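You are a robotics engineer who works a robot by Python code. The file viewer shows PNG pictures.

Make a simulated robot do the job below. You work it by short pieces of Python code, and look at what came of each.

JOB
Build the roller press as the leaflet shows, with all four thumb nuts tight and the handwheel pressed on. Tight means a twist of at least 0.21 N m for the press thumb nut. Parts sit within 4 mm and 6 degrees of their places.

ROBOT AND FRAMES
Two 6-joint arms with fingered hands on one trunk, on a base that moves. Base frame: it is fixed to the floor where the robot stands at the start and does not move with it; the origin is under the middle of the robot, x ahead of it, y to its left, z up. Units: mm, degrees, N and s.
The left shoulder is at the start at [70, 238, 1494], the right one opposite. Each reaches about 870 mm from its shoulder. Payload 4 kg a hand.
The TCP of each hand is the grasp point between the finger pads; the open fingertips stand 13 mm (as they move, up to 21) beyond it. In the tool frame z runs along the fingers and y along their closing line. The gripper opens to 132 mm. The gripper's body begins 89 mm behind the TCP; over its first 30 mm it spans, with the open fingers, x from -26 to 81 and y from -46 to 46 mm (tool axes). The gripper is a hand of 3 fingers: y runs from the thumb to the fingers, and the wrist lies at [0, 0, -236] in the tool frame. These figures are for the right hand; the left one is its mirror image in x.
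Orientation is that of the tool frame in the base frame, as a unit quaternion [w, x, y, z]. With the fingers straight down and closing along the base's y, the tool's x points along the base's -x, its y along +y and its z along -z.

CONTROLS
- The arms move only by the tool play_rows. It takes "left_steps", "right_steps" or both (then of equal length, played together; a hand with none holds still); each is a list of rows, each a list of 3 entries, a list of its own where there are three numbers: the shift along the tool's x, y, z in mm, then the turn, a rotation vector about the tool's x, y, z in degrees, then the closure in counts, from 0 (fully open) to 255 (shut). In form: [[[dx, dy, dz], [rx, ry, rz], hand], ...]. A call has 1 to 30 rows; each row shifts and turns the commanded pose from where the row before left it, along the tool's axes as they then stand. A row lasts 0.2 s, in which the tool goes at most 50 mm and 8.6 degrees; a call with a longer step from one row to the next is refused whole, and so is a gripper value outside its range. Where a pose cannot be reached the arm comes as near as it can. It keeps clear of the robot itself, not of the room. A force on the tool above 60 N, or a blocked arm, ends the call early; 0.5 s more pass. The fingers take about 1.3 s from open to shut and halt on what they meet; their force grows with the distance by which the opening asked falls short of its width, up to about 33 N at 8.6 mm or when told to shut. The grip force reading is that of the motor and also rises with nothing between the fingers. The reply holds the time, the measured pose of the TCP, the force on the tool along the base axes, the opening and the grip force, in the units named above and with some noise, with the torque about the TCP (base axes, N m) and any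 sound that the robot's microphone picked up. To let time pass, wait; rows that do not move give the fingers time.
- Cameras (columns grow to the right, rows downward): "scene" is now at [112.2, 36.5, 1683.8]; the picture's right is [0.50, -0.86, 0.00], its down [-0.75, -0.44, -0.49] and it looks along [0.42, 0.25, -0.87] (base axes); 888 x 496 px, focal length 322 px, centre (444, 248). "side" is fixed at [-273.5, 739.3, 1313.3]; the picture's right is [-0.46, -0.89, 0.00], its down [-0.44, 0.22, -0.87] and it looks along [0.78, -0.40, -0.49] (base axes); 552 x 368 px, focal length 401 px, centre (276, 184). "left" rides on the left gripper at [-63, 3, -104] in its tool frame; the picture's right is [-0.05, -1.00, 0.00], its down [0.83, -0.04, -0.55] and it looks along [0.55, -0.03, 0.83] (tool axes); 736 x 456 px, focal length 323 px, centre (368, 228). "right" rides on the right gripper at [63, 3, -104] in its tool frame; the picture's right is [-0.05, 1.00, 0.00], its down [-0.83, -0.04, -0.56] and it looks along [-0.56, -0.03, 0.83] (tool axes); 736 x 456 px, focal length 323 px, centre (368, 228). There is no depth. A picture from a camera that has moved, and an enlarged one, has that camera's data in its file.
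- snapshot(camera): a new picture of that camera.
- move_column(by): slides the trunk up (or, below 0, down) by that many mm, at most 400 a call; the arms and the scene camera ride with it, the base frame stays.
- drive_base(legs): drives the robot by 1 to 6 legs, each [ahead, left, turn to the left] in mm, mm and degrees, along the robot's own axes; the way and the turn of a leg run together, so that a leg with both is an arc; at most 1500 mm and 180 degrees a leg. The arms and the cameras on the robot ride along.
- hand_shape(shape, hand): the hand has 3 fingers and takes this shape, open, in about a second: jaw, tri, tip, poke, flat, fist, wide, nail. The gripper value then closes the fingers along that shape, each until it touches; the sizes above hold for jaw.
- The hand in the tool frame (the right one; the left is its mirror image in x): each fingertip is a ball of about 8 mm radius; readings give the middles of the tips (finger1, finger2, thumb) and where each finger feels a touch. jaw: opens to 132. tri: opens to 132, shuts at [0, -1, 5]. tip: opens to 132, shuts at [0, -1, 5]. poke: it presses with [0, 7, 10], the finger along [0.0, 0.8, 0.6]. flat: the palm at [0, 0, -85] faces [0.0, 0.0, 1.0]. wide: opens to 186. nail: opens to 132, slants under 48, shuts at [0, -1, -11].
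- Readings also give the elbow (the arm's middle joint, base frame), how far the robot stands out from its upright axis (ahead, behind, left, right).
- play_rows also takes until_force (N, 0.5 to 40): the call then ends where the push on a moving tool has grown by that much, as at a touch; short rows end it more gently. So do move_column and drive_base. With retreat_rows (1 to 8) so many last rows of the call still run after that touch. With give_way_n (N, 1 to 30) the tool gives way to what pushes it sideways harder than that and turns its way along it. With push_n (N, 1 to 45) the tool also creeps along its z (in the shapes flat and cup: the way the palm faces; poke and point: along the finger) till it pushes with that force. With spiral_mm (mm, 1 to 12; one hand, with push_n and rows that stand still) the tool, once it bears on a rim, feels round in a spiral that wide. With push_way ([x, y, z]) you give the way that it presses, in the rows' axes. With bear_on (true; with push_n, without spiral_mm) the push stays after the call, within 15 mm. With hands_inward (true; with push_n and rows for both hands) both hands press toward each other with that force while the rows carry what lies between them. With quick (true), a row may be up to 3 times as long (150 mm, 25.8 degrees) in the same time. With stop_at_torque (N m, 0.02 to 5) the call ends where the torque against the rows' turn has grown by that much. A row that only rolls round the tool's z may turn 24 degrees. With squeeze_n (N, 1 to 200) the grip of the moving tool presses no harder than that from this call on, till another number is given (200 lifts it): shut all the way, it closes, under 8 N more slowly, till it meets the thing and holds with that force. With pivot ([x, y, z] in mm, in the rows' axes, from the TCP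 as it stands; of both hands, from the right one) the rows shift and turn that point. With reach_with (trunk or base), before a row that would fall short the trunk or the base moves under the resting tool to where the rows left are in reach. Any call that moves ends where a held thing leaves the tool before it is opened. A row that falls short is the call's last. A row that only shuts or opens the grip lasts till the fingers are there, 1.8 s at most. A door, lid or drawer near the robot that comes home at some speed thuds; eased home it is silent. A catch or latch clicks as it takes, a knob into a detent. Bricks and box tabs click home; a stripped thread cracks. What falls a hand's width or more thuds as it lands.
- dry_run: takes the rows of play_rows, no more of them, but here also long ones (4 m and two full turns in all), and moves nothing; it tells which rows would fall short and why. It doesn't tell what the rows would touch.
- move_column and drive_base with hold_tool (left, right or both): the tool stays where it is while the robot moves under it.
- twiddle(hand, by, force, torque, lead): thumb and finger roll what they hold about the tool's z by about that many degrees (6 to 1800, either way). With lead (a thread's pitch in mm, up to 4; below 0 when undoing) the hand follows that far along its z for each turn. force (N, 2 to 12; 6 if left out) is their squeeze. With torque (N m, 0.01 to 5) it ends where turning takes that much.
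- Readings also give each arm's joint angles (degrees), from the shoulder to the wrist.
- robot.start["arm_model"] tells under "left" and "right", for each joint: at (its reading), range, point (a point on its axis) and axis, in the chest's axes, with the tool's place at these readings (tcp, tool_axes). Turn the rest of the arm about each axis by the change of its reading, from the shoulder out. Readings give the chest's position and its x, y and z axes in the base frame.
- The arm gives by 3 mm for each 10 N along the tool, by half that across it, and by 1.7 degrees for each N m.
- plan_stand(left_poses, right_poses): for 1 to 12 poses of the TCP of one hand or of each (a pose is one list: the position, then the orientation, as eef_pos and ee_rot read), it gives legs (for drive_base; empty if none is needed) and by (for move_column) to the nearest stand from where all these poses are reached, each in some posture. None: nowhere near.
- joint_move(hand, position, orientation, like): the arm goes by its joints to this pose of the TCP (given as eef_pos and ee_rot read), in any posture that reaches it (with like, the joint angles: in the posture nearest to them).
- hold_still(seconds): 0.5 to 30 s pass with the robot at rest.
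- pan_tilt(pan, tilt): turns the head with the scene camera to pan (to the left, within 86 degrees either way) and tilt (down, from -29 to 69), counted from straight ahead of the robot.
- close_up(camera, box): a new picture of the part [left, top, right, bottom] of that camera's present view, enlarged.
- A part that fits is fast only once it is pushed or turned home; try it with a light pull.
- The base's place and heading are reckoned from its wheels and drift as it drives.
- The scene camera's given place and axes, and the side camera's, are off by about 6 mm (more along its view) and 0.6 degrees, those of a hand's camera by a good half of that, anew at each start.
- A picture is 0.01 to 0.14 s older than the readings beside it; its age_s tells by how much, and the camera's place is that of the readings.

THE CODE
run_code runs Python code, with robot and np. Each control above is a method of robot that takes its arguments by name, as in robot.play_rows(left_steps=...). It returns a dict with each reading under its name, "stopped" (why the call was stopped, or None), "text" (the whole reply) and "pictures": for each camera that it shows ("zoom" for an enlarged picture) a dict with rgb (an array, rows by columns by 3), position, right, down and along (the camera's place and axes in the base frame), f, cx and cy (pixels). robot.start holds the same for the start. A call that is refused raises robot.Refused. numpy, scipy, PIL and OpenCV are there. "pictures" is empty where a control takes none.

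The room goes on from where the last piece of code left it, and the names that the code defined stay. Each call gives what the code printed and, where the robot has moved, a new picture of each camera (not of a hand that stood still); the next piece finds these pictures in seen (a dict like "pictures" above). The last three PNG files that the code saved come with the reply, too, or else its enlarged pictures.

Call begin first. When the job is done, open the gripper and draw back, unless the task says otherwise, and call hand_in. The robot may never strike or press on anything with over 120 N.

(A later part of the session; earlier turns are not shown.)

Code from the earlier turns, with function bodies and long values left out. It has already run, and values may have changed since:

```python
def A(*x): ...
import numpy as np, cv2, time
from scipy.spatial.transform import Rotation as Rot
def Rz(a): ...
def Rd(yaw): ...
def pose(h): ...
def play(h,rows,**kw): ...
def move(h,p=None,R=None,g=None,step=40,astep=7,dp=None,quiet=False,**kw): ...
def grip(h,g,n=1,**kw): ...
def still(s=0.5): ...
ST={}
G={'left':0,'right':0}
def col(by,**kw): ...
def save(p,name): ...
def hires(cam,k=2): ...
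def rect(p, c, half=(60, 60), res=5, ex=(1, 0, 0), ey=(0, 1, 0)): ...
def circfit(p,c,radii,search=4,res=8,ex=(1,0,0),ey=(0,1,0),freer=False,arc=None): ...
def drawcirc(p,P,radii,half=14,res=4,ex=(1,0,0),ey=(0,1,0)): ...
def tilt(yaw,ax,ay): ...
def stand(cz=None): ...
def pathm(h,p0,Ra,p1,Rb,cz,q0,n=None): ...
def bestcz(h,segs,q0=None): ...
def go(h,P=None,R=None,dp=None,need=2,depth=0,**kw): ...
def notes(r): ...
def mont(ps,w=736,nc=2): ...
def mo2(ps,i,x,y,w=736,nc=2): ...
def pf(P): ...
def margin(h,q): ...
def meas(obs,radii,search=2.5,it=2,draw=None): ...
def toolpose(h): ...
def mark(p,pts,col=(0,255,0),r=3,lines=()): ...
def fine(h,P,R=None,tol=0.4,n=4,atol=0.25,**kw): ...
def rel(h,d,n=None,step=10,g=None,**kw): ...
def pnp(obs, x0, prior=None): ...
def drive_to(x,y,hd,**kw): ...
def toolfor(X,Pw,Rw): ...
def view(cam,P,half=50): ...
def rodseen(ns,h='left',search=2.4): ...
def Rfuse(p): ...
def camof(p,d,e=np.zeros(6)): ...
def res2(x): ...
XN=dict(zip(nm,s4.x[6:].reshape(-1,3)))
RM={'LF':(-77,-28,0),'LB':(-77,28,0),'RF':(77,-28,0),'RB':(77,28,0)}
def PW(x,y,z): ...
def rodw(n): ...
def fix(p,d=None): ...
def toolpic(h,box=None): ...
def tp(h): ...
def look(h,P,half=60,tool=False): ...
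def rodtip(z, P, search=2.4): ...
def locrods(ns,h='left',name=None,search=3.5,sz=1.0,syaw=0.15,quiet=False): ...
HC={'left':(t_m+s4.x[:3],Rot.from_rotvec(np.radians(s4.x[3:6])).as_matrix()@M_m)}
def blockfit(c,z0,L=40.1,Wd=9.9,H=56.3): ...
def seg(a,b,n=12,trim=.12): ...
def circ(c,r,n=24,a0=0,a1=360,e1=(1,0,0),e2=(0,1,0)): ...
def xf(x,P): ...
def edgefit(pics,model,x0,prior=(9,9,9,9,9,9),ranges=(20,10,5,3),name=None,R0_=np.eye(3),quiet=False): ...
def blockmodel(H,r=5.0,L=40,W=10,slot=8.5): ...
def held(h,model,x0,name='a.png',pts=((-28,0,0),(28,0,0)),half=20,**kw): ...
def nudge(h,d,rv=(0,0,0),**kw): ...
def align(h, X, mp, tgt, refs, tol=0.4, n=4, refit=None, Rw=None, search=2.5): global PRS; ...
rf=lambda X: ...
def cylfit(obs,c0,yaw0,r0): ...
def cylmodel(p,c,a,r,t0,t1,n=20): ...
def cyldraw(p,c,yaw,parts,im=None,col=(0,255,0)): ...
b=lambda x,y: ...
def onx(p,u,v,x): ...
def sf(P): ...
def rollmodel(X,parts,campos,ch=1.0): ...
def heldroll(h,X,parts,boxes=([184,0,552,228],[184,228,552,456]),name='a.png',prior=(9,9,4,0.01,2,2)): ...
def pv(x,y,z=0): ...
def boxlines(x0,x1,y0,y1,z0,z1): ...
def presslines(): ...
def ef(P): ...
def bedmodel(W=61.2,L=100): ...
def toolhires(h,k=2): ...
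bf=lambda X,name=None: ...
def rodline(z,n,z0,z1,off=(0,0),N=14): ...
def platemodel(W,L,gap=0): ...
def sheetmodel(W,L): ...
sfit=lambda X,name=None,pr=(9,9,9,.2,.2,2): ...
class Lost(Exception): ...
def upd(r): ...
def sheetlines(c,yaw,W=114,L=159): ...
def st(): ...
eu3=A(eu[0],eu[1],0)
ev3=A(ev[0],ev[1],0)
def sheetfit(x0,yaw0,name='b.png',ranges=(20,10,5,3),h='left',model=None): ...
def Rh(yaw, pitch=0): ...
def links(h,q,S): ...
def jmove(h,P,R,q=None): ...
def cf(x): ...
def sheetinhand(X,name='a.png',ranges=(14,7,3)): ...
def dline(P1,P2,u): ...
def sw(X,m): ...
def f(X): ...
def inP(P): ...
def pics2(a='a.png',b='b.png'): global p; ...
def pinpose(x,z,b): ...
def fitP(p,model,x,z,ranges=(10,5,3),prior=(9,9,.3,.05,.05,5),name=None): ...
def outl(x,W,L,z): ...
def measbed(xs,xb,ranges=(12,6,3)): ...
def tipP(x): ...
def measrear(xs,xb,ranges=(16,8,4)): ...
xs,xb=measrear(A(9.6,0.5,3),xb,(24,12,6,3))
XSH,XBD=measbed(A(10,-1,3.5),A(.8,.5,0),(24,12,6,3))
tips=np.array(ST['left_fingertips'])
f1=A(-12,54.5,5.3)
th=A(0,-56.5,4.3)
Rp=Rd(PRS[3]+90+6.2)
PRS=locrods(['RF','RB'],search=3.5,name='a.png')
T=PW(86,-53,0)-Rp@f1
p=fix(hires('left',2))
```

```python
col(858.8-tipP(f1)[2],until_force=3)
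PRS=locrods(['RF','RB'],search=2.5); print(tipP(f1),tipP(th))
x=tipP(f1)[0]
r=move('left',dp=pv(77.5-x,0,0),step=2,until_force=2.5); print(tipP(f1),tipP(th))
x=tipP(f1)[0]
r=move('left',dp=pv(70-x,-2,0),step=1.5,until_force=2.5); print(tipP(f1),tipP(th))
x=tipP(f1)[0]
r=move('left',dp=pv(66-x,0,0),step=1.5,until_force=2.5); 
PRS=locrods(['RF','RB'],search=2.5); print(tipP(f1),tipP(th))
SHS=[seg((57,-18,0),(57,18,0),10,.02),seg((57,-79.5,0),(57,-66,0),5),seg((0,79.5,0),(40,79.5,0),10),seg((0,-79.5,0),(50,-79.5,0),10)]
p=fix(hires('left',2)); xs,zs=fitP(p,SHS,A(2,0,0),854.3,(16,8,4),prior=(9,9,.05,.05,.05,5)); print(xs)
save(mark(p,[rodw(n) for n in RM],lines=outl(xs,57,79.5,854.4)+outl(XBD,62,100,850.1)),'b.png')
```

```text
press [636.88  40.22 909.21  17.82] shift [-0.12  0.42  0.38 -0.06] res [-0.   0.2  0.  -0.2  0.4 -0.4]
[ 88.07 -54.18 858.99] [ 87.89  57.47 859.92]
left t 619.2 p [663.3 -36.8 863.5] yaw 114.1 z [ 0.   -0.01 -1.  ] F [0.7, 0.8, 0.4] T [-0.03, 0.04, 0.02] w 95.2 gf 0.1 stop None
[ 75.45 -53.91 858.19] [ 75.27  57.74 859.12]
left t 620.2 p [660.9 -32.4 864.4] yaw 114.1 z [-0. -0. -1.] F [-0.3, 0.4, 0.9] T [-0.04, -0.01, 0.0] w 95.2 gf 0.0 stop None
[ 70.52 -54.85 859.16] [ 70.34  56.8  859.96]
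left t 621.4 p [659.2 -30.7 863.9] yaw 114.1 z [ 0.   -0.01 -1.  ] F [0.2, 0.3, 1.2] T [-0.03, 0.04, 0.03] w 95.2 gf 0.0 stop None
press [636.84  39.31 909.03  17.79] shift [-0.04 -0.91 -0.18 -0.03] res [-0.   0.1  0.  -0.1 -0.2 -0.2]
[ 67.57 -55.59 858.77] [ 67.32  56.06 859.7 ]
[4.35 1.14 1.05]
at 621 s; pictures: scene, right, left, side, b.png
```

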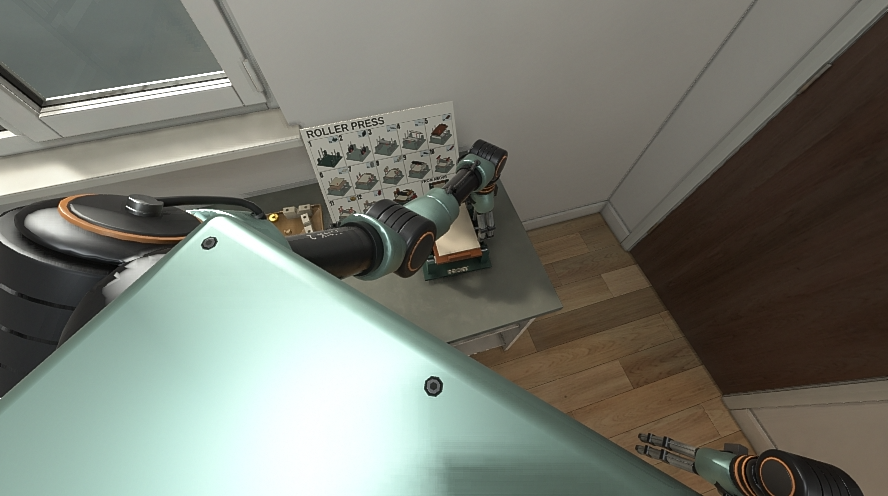

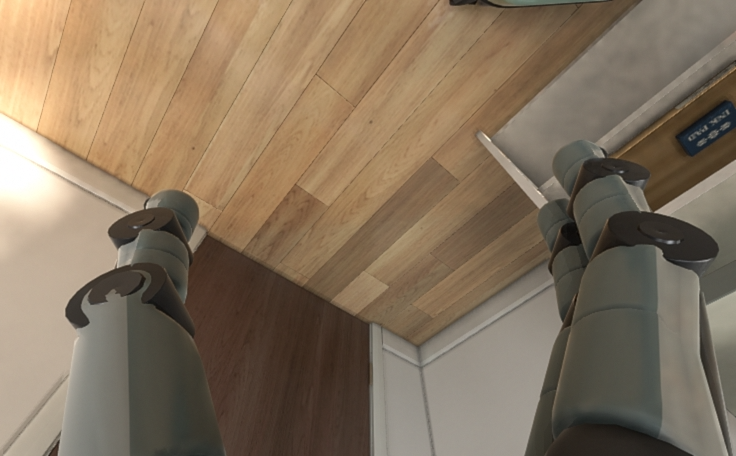

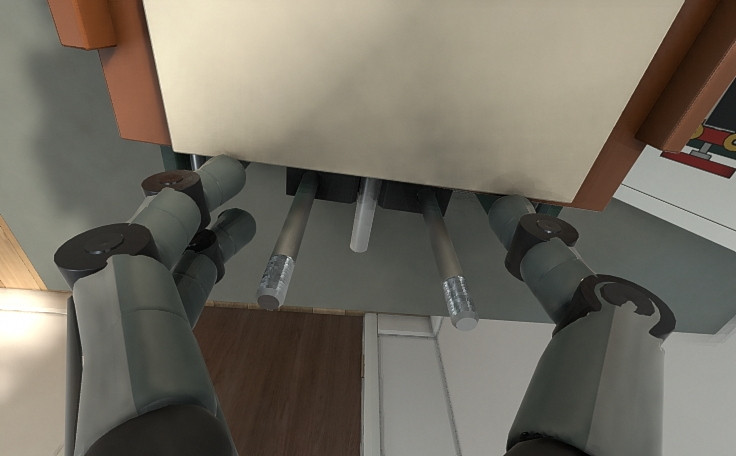

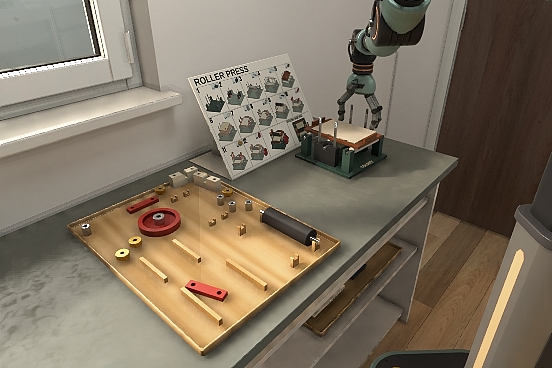

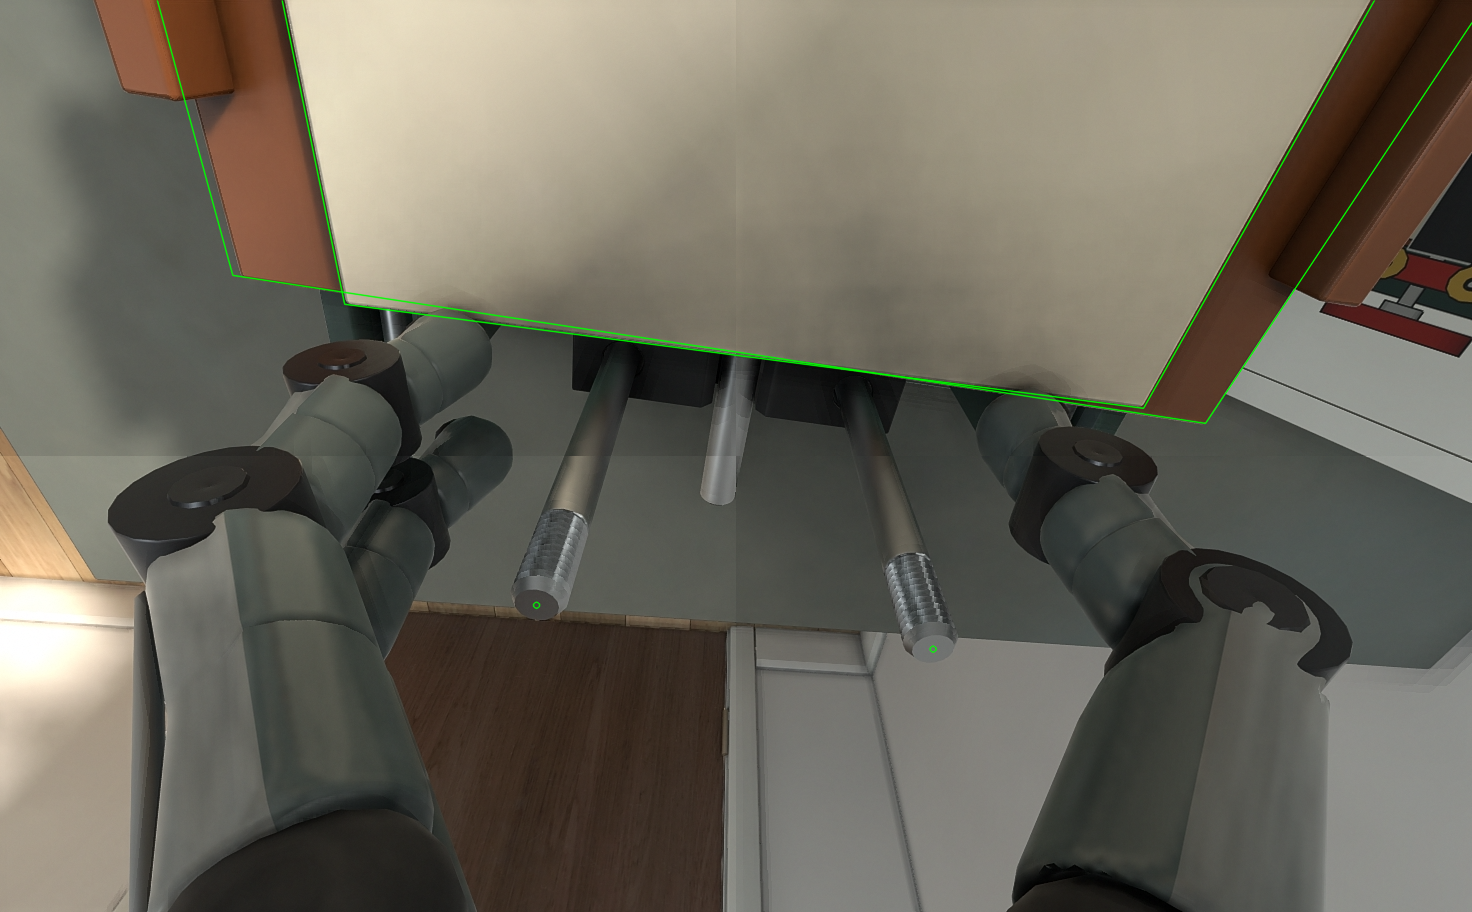

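```python
t,R=pose('left')
r=move('left',t+pv(-3.8,-1,0),Rz(-0.6)@R,step=1.3,until_force=2.5)
PRS=locrods(['RF','RB'],search=2.5); print(tipP(f1),tipP(th))
p=fix(hires('left',2)); xs,zs=fitP(p,SHS,A(1,0,0),854.3,(16,8,4),prior=(9,9,.05,.05,.05,5)); print(xs)
if xs[0]>1.3:
    r=move('left',dp=pv(-(xs[0]-0.4),0,0),step=1.3,until_force=2.5)
move('left',dp=pv(5,0,4),step=3); move('left',dp=[0,0,95],step=25)
grip('left',0)
go('left',PW(0,-55,985),Rd(PRS[3]+180))
PRS=locrods(['LF','LB','RF','RB'],search=3.5,syaw=0.5)
XSH,XBD=measbed(A(0,0,0),A(.8,.5,0),(16,8,4,3))
```

```text
left t 622.5 p [656.3 -25.3 864.8] yaw 113.5 z [-0. -0. -1.] F [0.1, 0.1, 0.9] T [0.0, 0.02, 0.01] w 96.2 gf 0.1 stop None
press [637.2   40.75 909.38  17.78] shift [ 0.36  1.44  0.34 -0.01] res [ 0.   0.  -0.  -0.   0.3 -0.1]
[ 62.25 -57.41 859.4 ] [ 63.1   54.23 860.2 ]
[-0.48  0.06  0.63]
left t 623.4 p [658.3 -31.  867.3] yaw 113.4 z [-0. -0. -1.] F [-0.8, -0.3, -0.5] T [0.01, -0.01, 0.0] w 96.4 gf 0.0 stop None
left t 624.8 p [656.2 -28.4 963.1] yaw 113.4 z [-0. -0. -1.] F [0.2, 0.2, -0.5] T [-0.03, 0.0, -0.03] w 96.4 gf 0.1 stop None
left t 625.7 p [656.5 -28.4 962.9] yaw 113.5 z [-0. -0. -1.] F [-0.8, 0.5, 0.5] T [-0.01, 0.0, -0.02] w 131.7 gf 0.1 stop None
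left t 628.8 p [585.7  22.9 983.6] yaw -162.1 z [-0. -0. -1.] F [0.4, 0.6, 0.1] T [-0.04, -0.03, -0.01] w 131.8 gf 0.0 stop None
press [635.75  39.82 907.95  17.81] shift [-1.45 -0.92 -1.42  0.04] res [ 0.2  0.  -0.  -0.   0.  -0.1 -0.2  0.3 -1.4  0.1]
sheet [-0.78 -0.29  0.71] 854.3310552637564 bed [ 0.85  0.62 -0.29] 849.9775625119166
at 629 s; pictures: scene, left, side, b.png
```

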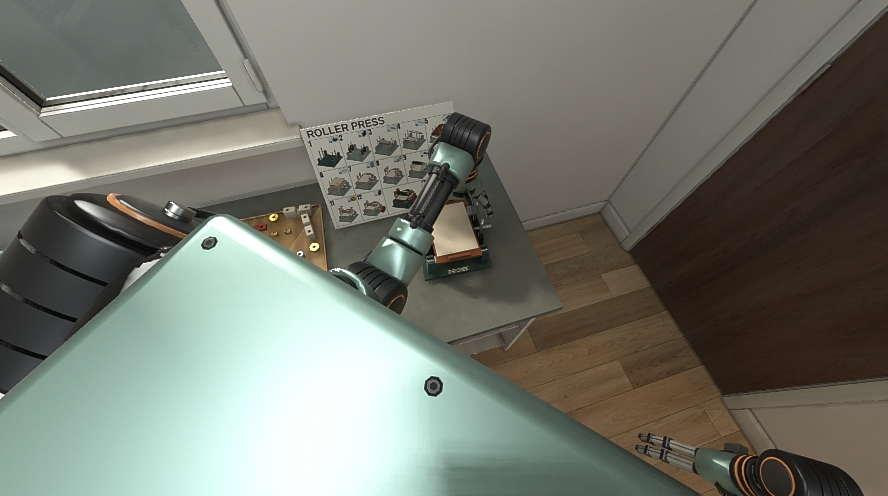

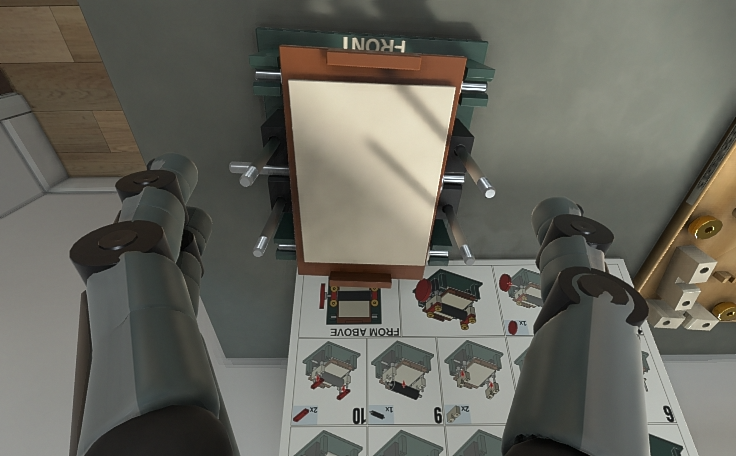

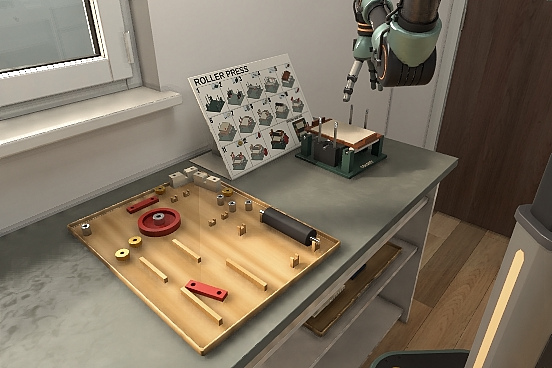

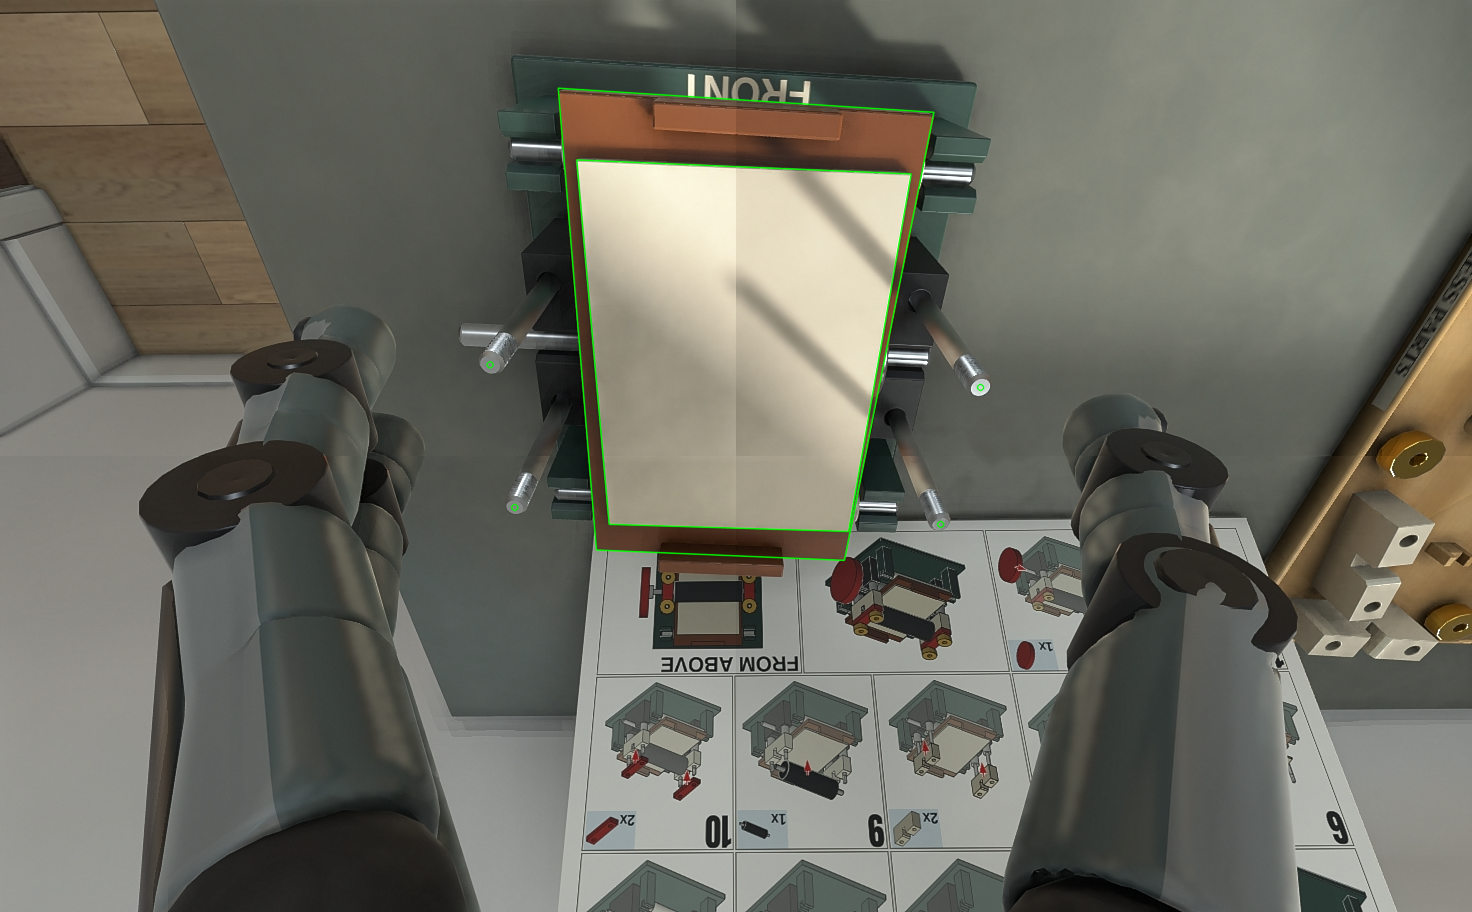

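```python
go('left',PW(-90,60,1000),Rd(PRS[3]+180))
p=fix(hires('left',4))
im=np.rot90(p['rgb'],2)
save(im[:1150,600:2350].copy(),'a.png'); print(im.shape)
```

```text
left t 630.1 p [ 667.   144.2 1001.2] yaw -162.3 z [ 0.  0. -1.] F [-0.8, -0.5, 0.0] T [0.01, 0.0, 0.02] w 131.8 gf 0.1 stop None
(1824, 2944, 3)
at 630 s; pictures: scene, left, side, a.png
```

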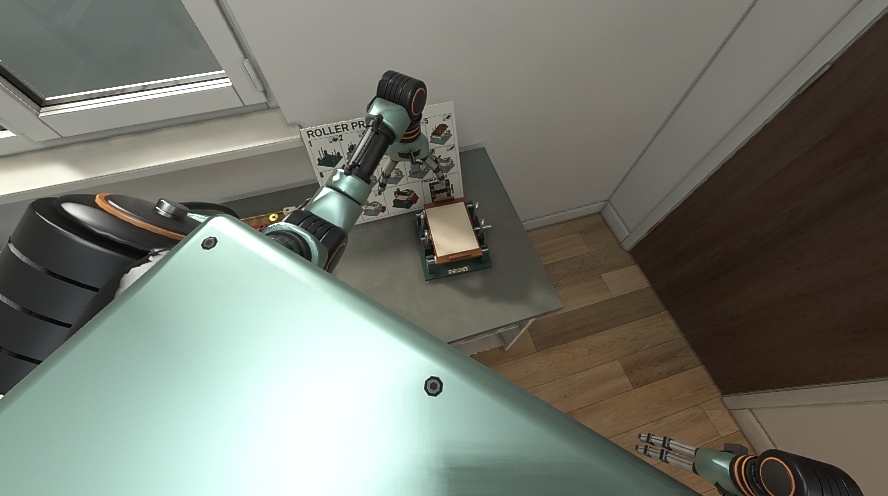

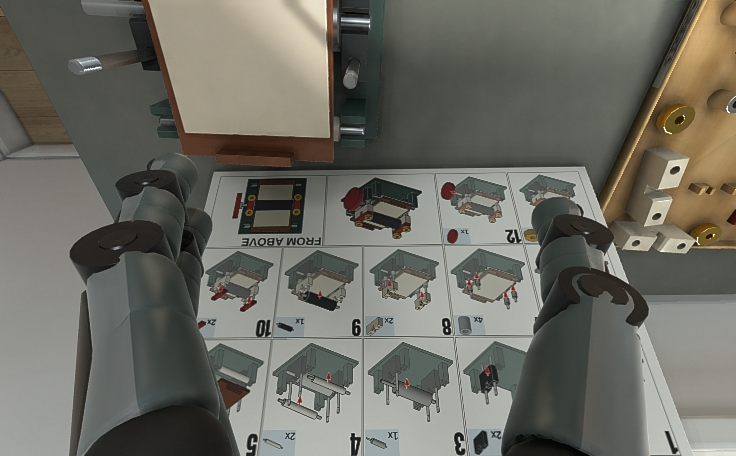

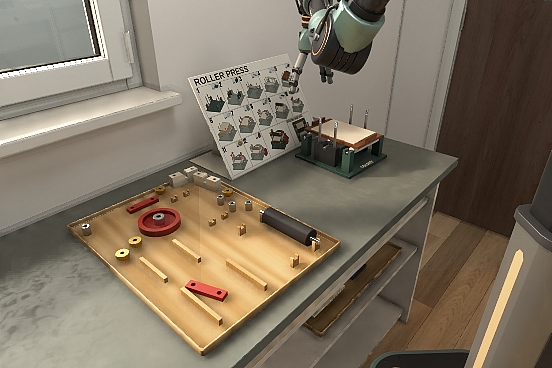

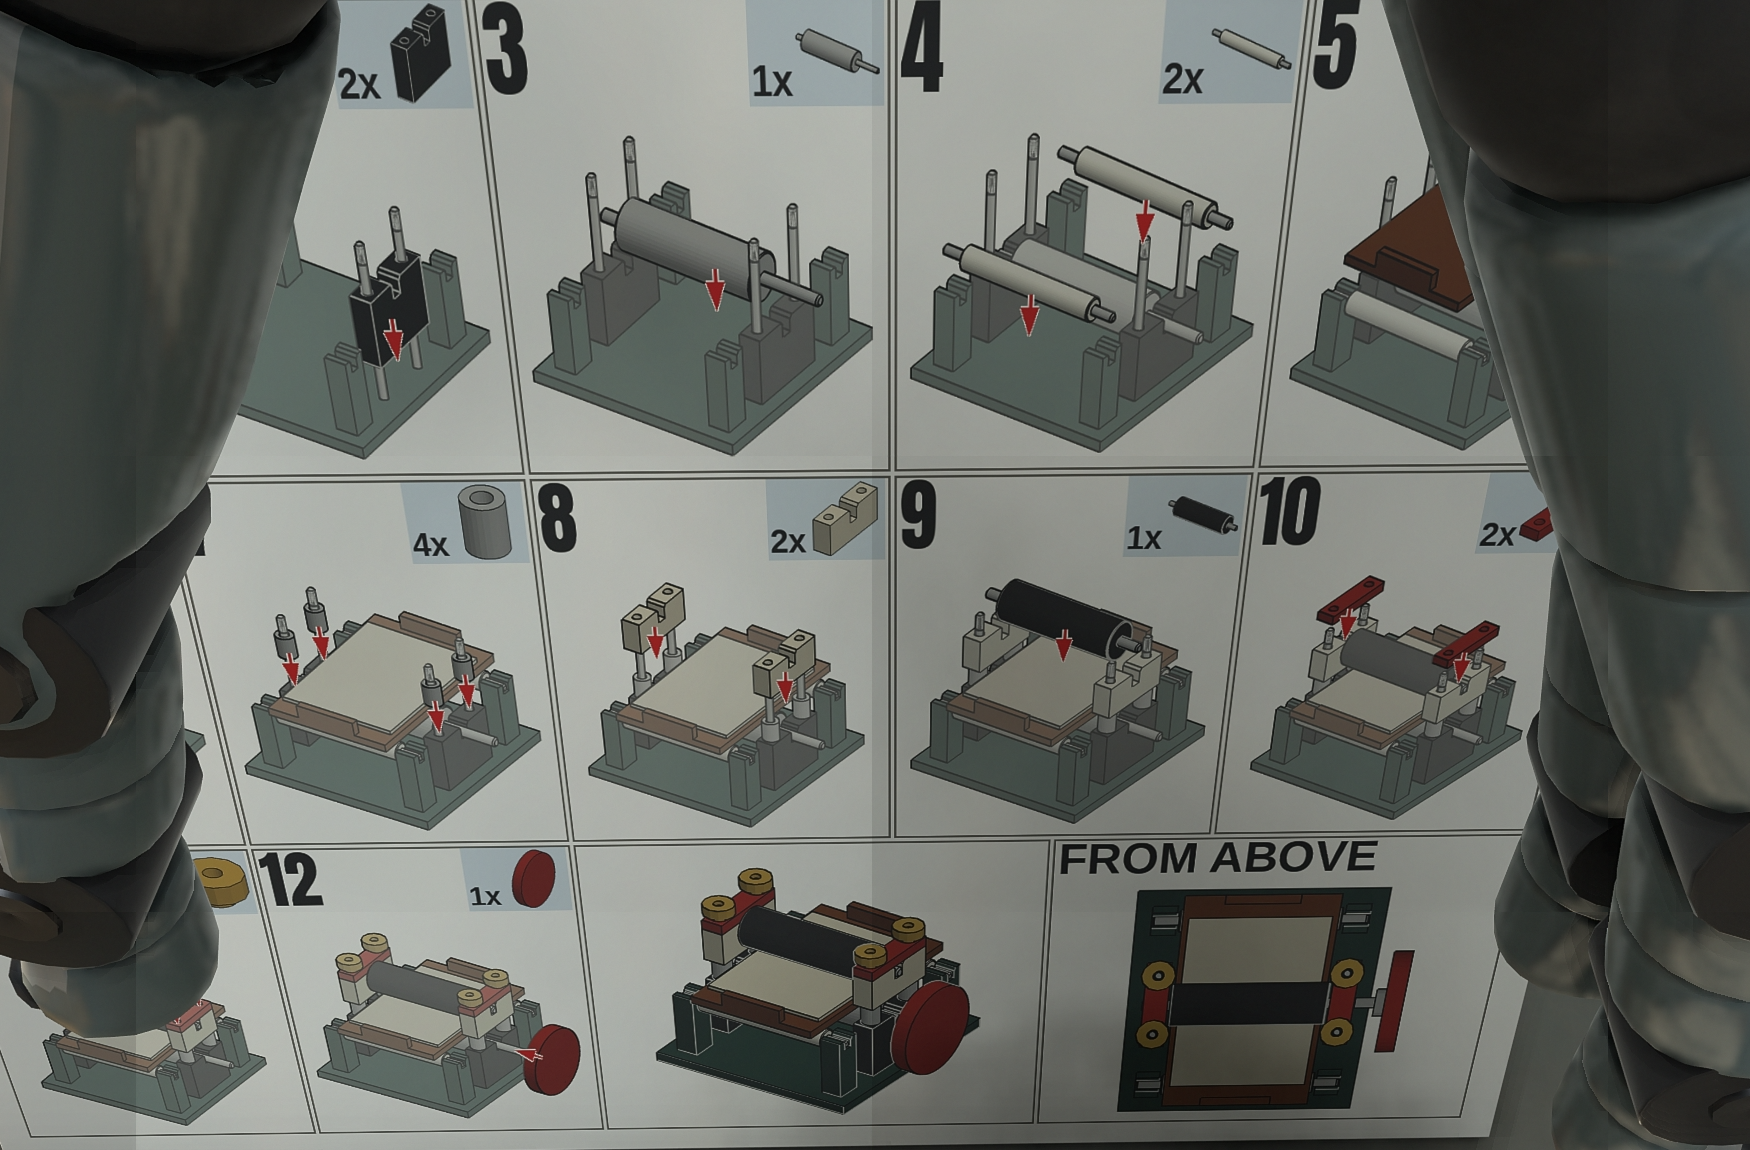

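```python
open('lib.py','a').write('''
# --- context 3
def Rh(yaw,pitch=0):
    z=Rz(yaw)@A(np.cos(np.radians(pitch)),0,-np.sin(np.radians(pitch))); x=Rz(yaw)@A(0,1,0); return np.c_[x,np.cross(z,x),z]
def inP(P): return Rz(PRS[3]-90).T@(np.array(P)-A(PRS[0],PRS[1],PRS[2]-ZR))
''')
go('left',PW(-200,-40,990),Rd(198))
go('left',[520,445,900],Rd(198))
r=upd(robot.hand_shape(shape='tri',hand='left')); G['left']=0
p=fix(hires('left',2))
off=A(0,-3,0)
dr=[]
for n in('sp1','sp2','sp3'):
    z=look('left',XN[n]+off,16); P,rr,s_=circfit(z,XN[n]+off,[4.5,8.5],search=7); print(n,P,P-XN[n],s_); dr.append(drawcirc(z,P,rr,14,8))
save(np.hstack(dr),'a.png'); save(rect(p,[540,450,788.6],(130,110),4,ex=-ev3,ey=eu3),'b.png')
for g in (0,150,190): grip('left',g); print(ST['left_fingertips'])
```

```text
left t 631.6 p [536.3 217.9 988.9] yaw -162.3 z [ 0.  0. -1.] F [-0.5, -0.1, -0.4] T [-0.01, -0.01, 0.0] w 131.8 gf 0.1 stop None
left t 634.0 p [517.3 443.6 896.9] yaw -161.7 z [ 0.  0. -1.] F [0.2, 0.0, 0.0] T [0.02, 0.0, -0.02] w 131.8 gf 0.0 stop None
sp1 [549.52 471.88 788.59] [-6.33 -5.08  0.  ] 2.2396341504484543
sp2 [507.37 456.77 788.58] [-6.25 -4.75  0.  ] 1.7842109494621834
sp3 [493.68 419.59 788.54] [-6.33 -4.35  0.  ] 2.0616934649347103
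left t 635.2 p [517.3 443.2 896.9] yaw -161.7 z [ 0.  0. -1.] F [-0.2, -0.8, 0.3] T [-0.03, -0.01, 0.01] w 131.8 gf 0.0 stop None
[[-12.2, 72.8, 6.3], [11.7, 73.7, 6.0], [0.1, -74.4, 3.9]]
left t 637.2 p [517.4 443.2 896.9] yaw -161.7 z [ 0.  0. -1.] F [0.0, 0.7, -0.3] T [0.0, -0.03, -0.01] w 50.6 gf 0.1 stop None
[[-12.1, 31.3, 5.6], [12.3, 31.9, 4.9], [0.0, -33.9, 4.0]]
left t 638.5 p [517.3 443.2 896.9] yaw -161.7 z [ 0.  0. -1.] F [-0.3, 0.2, 0.3] T [0.03, 0.0, 0.01] w 29.9 gf 0.1 stop None
[[-11.8, 19.7, 4.9], [11.3, 20.2, 4.1], [0.0, -19.1, 3.0]]
at 639 s; pictures: scene, left, side, a.png, b.png
```

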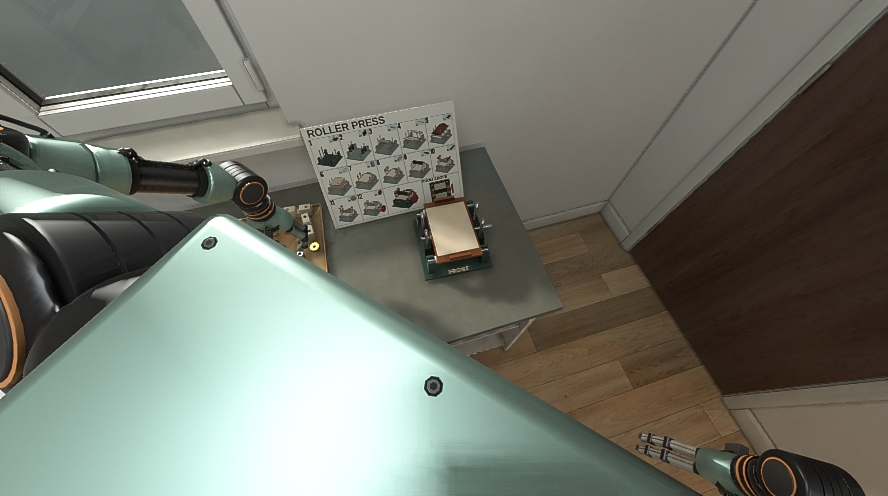

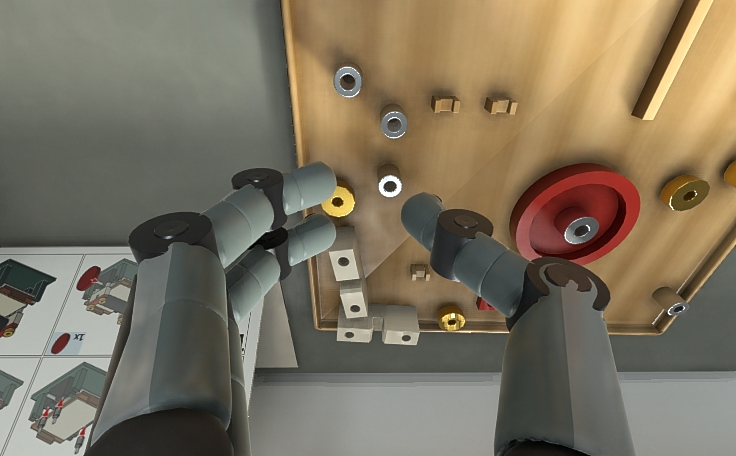

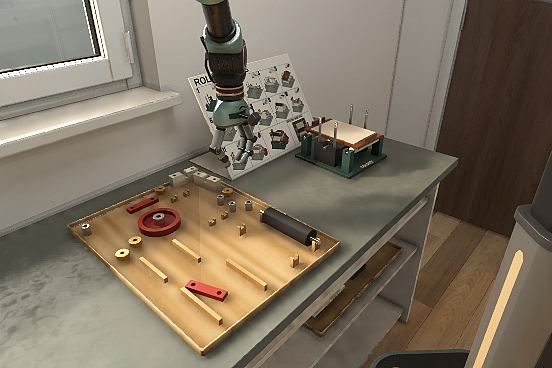

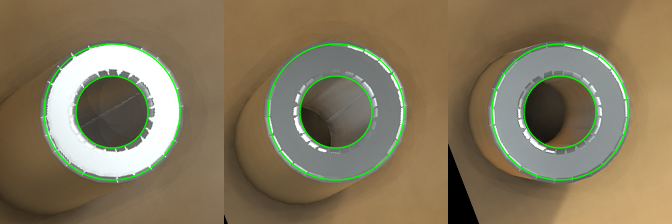

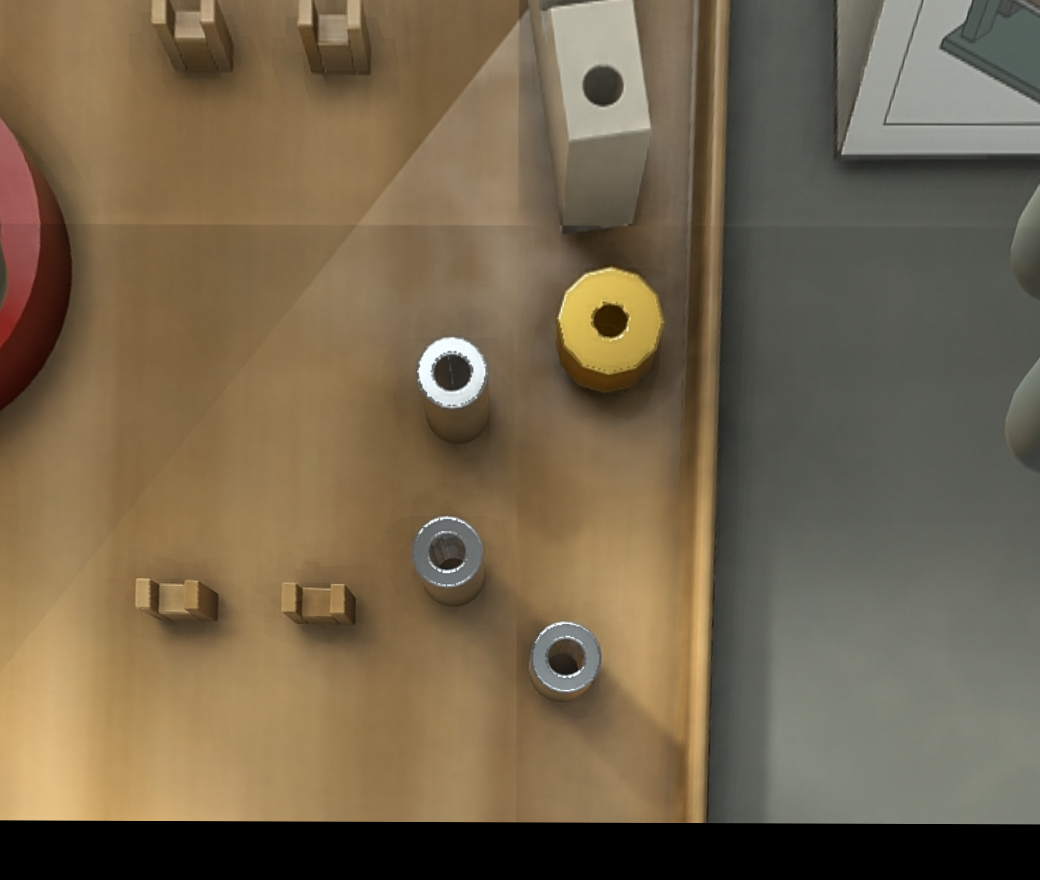

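```python
OFF=A(-6.3,-4.7,0)
def locring(P0,radii,search=4,h='left',half=16):
    z=look(h,P0,half); P,rr,s_=circfit(z,P0,radii,search=search); return P,drawcirc(z,P,rr,max(radii)+5,8)
def ringmodel(X,ro,ri,H,campos):
    R=Rot.from_rotvec(np.radians(X[3:6])).as_matrix(); o=R.T@(campos-np.array(X[:3])); D=np.hypot(o[0],o[1]); u=A(o[0],o[1],0)/D; w=np.cross([0,0,1],u)
    m=[circ((0,0,0),ri,24),circ((0,0,0),ro-.4,10,140,220,u,w),circ((0,0,0),ro-.4,12,-60,60,u,w),circ((0,0,H-.4),ro,14,-50,50,u,w)]
    return m
def heldring(X,ro,ri,H,name='a.png',ranges=((40,20),(10,5)),prior=(3,3,1,4,4,.01),h='left'):
    X=np.array(X,float); z=look(h,xf(X,A(0,0,H/3)),22,tool=True)
    for rg in ranges: X=edgefit([z],ringmodel(X,ro,ri,H,HC[h][0]),X,prior=prior,ranges=rg,name=name,quiet=rg!=ranges[-1])
    return X
def pickring(P0,yaw,radii,g,depth,yoff,sq=12,zs=60):
    R=Rd(yaw)
    go('left',[P0[0],P0[1],P0[2]+zs],R,g=g); 
    P,im=locring(P0,radii,4); print('ring',P,P-P0)
    T=P-R@A(0,yoff,0); T[2]=P0[2]+22
    move('left',T,R,step=15); fine('left',T,R,n=2,tol=.7)
    P,im2=locring(P,radii,2.5); t,Rr=pose('left'); e=P-(t+Rr@A(0,yoff,0)); e[2]=0; print('err',e)
    if np.linalg.norm(e)>1: nudge('left',e)
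    t,Rr=pose('left'); r=col(P0[2]+4.5-depth-t[2],until_force=3)
    save(np.hstack([im,im2]),'c.png')
    if r['stopped']: print('stopped on the way down'); st(); return False
    r=play('left',[[[0,0,0],[0,0,0],255]]*2,squeeze_n=sq); notes(r); still(.5); st()
    return True
go('left',[495,420,880],Rd(111))
ok=pickring(XN['sp3']+OFF,111,[4.5,8.5],182,7,1.8)
if ok:
    X=heldring([0,1.8,-2.5,0,0,0],9,4.5,20,'b.png')
    move('left',dp=[0,0,40],step=10); st()
    X=heldring(X,9,4.5,20)
```

```text
left t 641.6 p [496.3 420.3 880.7] yaw 110.6 z [-0.01  0.   -1.  ] F [-0.2, 0.1, 0.4] T [-0.02, -0.01, -0.03] w 34.0 gf 0.1 stop None
left t 642.1 p [493.1 420.4 849.1] yaw 111.2 z [ 0. -0. -1.] F [-0.3, 0.1, 0.0] T [-0.01, 0.0, 0.0] w 37.1 gf 0.1 stop None
ring [493.4  419.29 788.54] [-0.3   0.04  0.  ]
left t 643.8 p [494.6 419.3 811.4] yaw 111.3 z [ 0. -0. -1.] F [-0.4, -0.3, 0.2] T [-0.02, -0.04, 0.01] w 37.4 gf 0.0 stop None
left fine 2 at [496.2 419.5 809.7] err [ 1.12 -0.43 -0.84] aerr 0.25 F [0.1, 0.3, 0.2]
err [-1.3   1.14  0.  ]
  t 650.3 w 9.4 gf 12.1 z 787.0 F [-1.1, -0.3, 0.7] tips [[-12.1, 12.6, 4.8], [11.6, 14.1, 5.2], [0.0, -10.0, 2.7]] touch [[-7.4, 9.1, 3.8], [7.4, 10.3, 4.1], [1.1, -2.9, 3.5]]
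fit [-2.87  5.39 -6.99  3.33 -0.14  0.  ] med res 0.60 57
left t 651.5 p [494.8 420.1 826.9] yaw 110.8 z [ 0.  0. -1.] F [-0.6, 0.1, 0.7] T [-0.02, -0.02, -0.02] w 9.4 gf 12.5 stop None
  t 651.5 w 9.4 gf 12.5 z 826.9 F [-0.6, 0.1, 0.7] tips [[-12.1, 12.6, 4.8], [11.6, 14.1, 5.2], [0.0, -10.0, 2.7]] touch [[-8.4, 8.6, 3.4], [6.4, 10.3, 4.8], [1.3, -2.9, 4.1]]
fit [-2.91  5.45 -7.09  2.83 -0.37  0.  ] med res 0.51 59
at 652 s; pictures: scene, right, left, side, c.png, b.png, a.png
```

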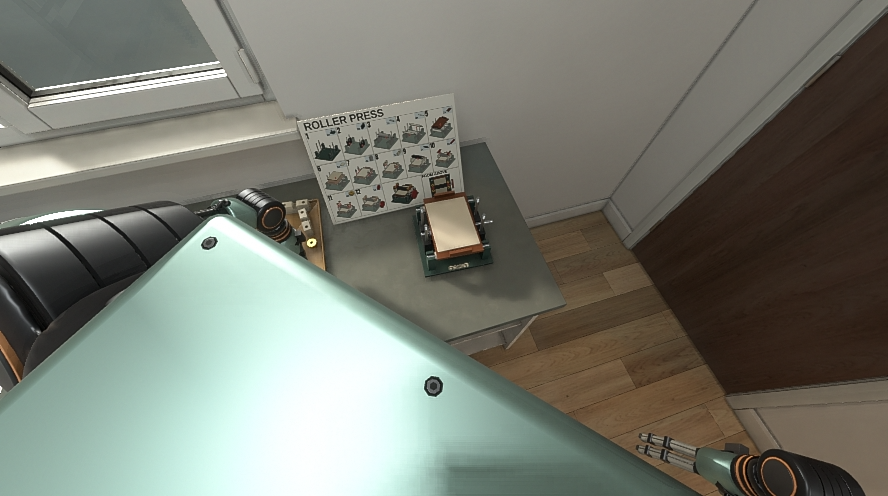

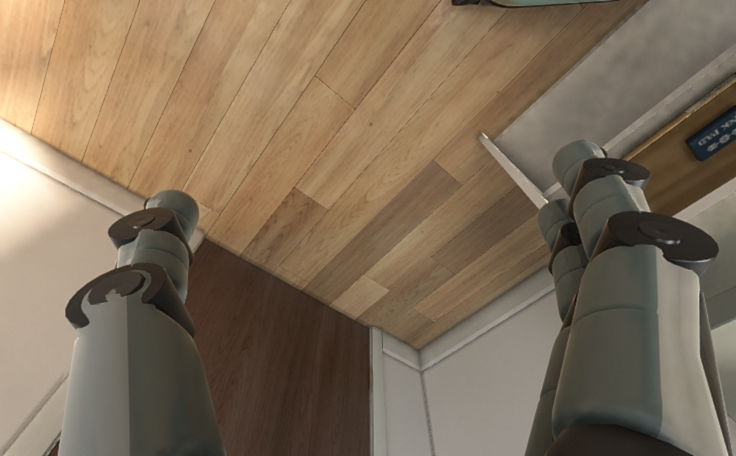

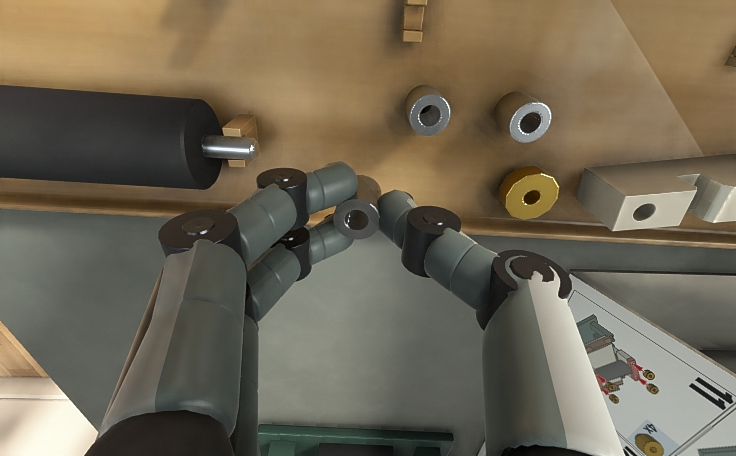

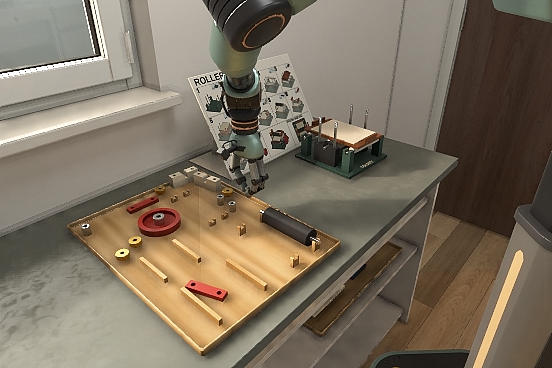

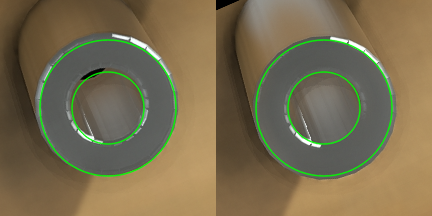

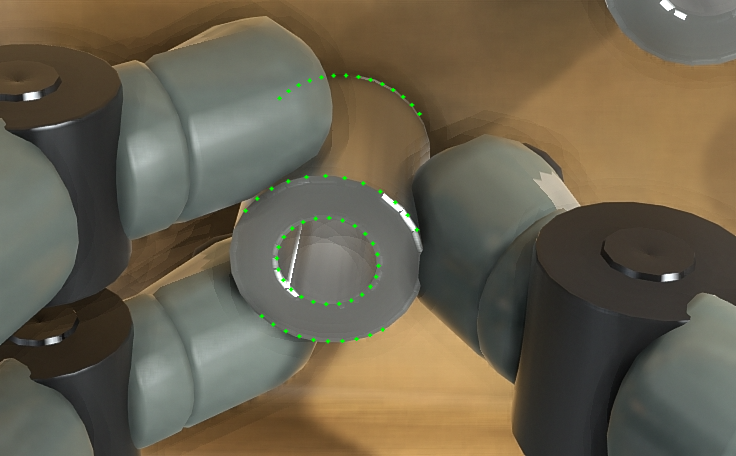

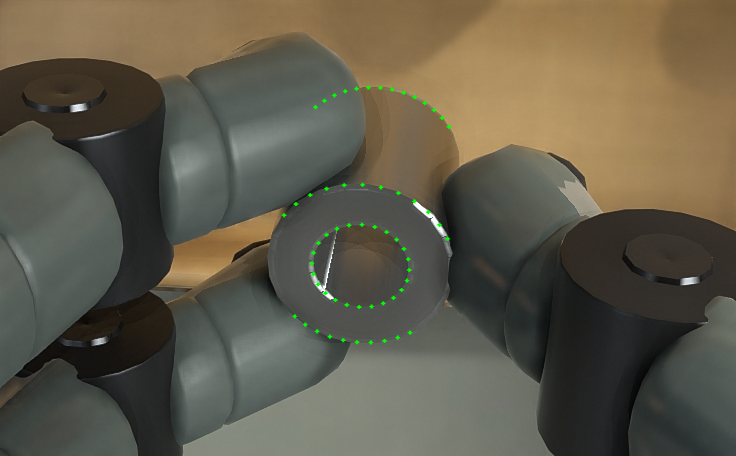

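```python
def ringmodel(X,ro,ri,H,campos):
    R=Rot.from_rotvec(np.radians(X[3:6])).as_matrix(); o=R.T@(campos-np.array(X[:3])); D=np.hypot(o[0],o[1]); u=A(o[0],o[1],0)/D; w=np.cross([0,0,1],u)
    return [circ((0,0,0),ri,24),circ((0,0,0.4),ro,10,130,230,u,w),circ((0,0,0),ro-.1,10,-50,50,u,w),circ((0,0,H-.4),ro,12,-35,35,u,w)]
SPR=(9.1,4.7,20)
X=heldring([0.3,5.4,-1.6,3,0,0],*SPR,prior=(3,3,.1,4,4,.01),ranges=((20,10),(6,4)),name='b.png')
def axR(X,yaw):
    Rm=Rot.from_rotvec(np.radians([X[3],X[4],0])).as_matrix(); return Rd(yaw)@Rm.T
NB={'LF':'LB','LB':'LF','RF':'RB','RB':'RF'}
def hoverring(n,X,geo,yaw,gap=36):
    global PRS
    Rt=axR(X,yaw); T=rodw(n)+A(0,0,gap)-Rt@xf(X,A(0,0,geo[2]))
    t,R=pose('left')
    go('left',[t[0],t[1],max(t[2],T[2]+5)]); 
    go('left',T+A(0,0,5),Rt); go('left',T,Rt,step=10)
    X=heldring(X,*geo,prior=(2,2,.1,3,3,.01),ranges=((12,8),(5,4)),name='b.png')
    PRS=locrods([n,NB[n]],search=4,name='c.png')
    return X
def ringerr(n,X,H):
    t,R=pose('left'); e=rodw(n)-(t+R@xf(X,A(0,0,H))); ax=R@Rot.from_rotvec(np.radians(X[3:6])).as_matrix()[:,2]
    print('  err',e.round(2),'axis',ax.round(3)); return e
X=hoverring('RB',X,SPR,PRS[3]+180); ringerr('RB',X,20); st()
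```

```text
fit [ 0.39  5.49 -1.69  3.65 -2.54 -0.  ] med res 0.87 54
Traceback (most recent call last):
  File "code137", line 21, in <module>
    X=hoverring('RB',X,SPR,PRS[3]+180); ringerr('RB',X,20); st()
  File "code137", line 13, in hoverring
    go('left',[t[0],t[1],max(t[2],T[2]+5)]);
    ~~^^^^^^^^^^^^^^^^^^^^^^^^^^^^^^^^^^^^^
RuntimeError: no trunk height [494.8 420.1 966.9] (np.float64(-3.8), np.float64(-84.70000000000005), np.int64(1490))
at 652 s; pictures: b.png
```

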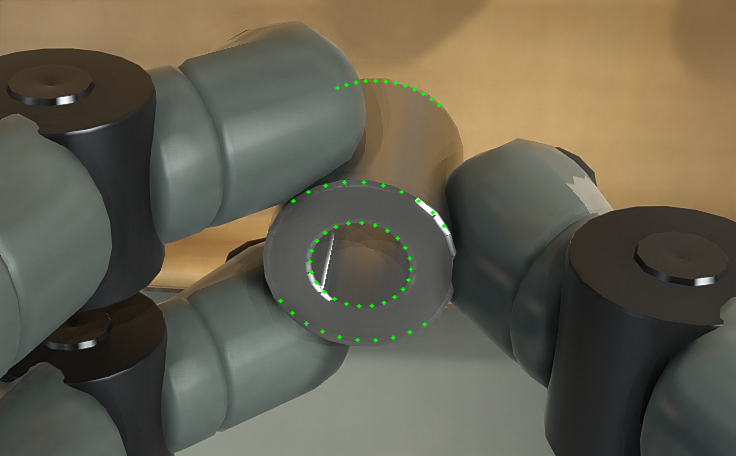

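```python
def ringmodel(X,ro,ri,H,campos):
    R=Rot.from_rotvec(np.radians(X[3:6])).as_matrix(); o=R.T@(campos-np.array(X[:3])); D=np.hypot(o[0],o[1]); u=A(o[0],o[1],0)/D; w=np.cross([0,0,1],u)
    return [circ((0,0,0.4),ri,8,130,230,u,w),circ((0,0,0.3),ro,14,90,270,u,w),circ((0,0,0.3),ro,10,-70,70,u,w),circ((0,0,H-.4),ro,12,-35,35,u,w)]
SPR=(9.0,4.5,20)
X=heldring([0.5,5.4,-1.6,3,0,0],*SPR,prior=(3,3,.1,4,.3,.01),ranges=((12,8),(5,4)),name='a.png')
def hoverring(n,X,geo,yaw,gap=36):
    global PRS
    Rt=axR(X,yaw); T=rodw(n)+A(0,0,gap)-Rt@xf(X,A(0,0,geo[2]))
    t,R=pose('left')
    if t[2]<T[2]-5 and inP(t)[0]<-200:
        go('left',[t[0],t[1],max(t[2],865)],quiet=True)
        go('left',PW(-190,-10,T[2]+3),Rd(198) if abs(yaw-198)<60 else Rd((yaw+198)/2),quiet=True)
    go('left',T+A(0,0,3),Rt,quiet=True); go('left',T,Rt,step=10)
    X=heldring(X,*geo,prior=(2,2,.1,3,.3,.01),ranges=((12,8),(5,4)),name='b.png')
    PRS=locrods([n,NB[n]],search=4,name='c.png')
    return X
X=hoverring('RB',X,SPR,PRS[3]+180); ringerr('RB',X,20); st()
```

```text
fit [ 0.66  5.76 -1.7   7.85 -0.43 -0.  ] med res 1.95 39
left t 658.7 p [685.  -20.  962.2] yaw -162.2 z [ 0.05 -0.12 -0.99] F [0.3, -0.4, -0.2] T [0.05, 0.01, 0.0] w 8.4 gf 11.9 stop None
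fit [ 0.81  5.11 -1.74  7.61 -0.82 -0.  ] med res 0.79 41
press [637.94  39.6  908.13  17.75] shift [ 2.2  -0.22  0.18 -0.06] res [ 0.3 -0.  -0.2  0.   0.2 -0.4]
  err [  0.94  -0.8  -36.48] axis [-0. -0. -1.]
  t 658.7 w 8.4 gf 11.9 z 962.2 F [0.3, -0.4, -0.2] tips [[-11.6, 13.0, 4.3], [11.9, 13.9, 5.1], [-0.6, -9.7, 4.3]] touch [[-7.6, 7.9, 4.4], [6.8, 9.2, 3.7], [-0.6, -3.9, 4.0]]
at 659 s; pictures: scene, left, side, a.png, b.png, c.png
```

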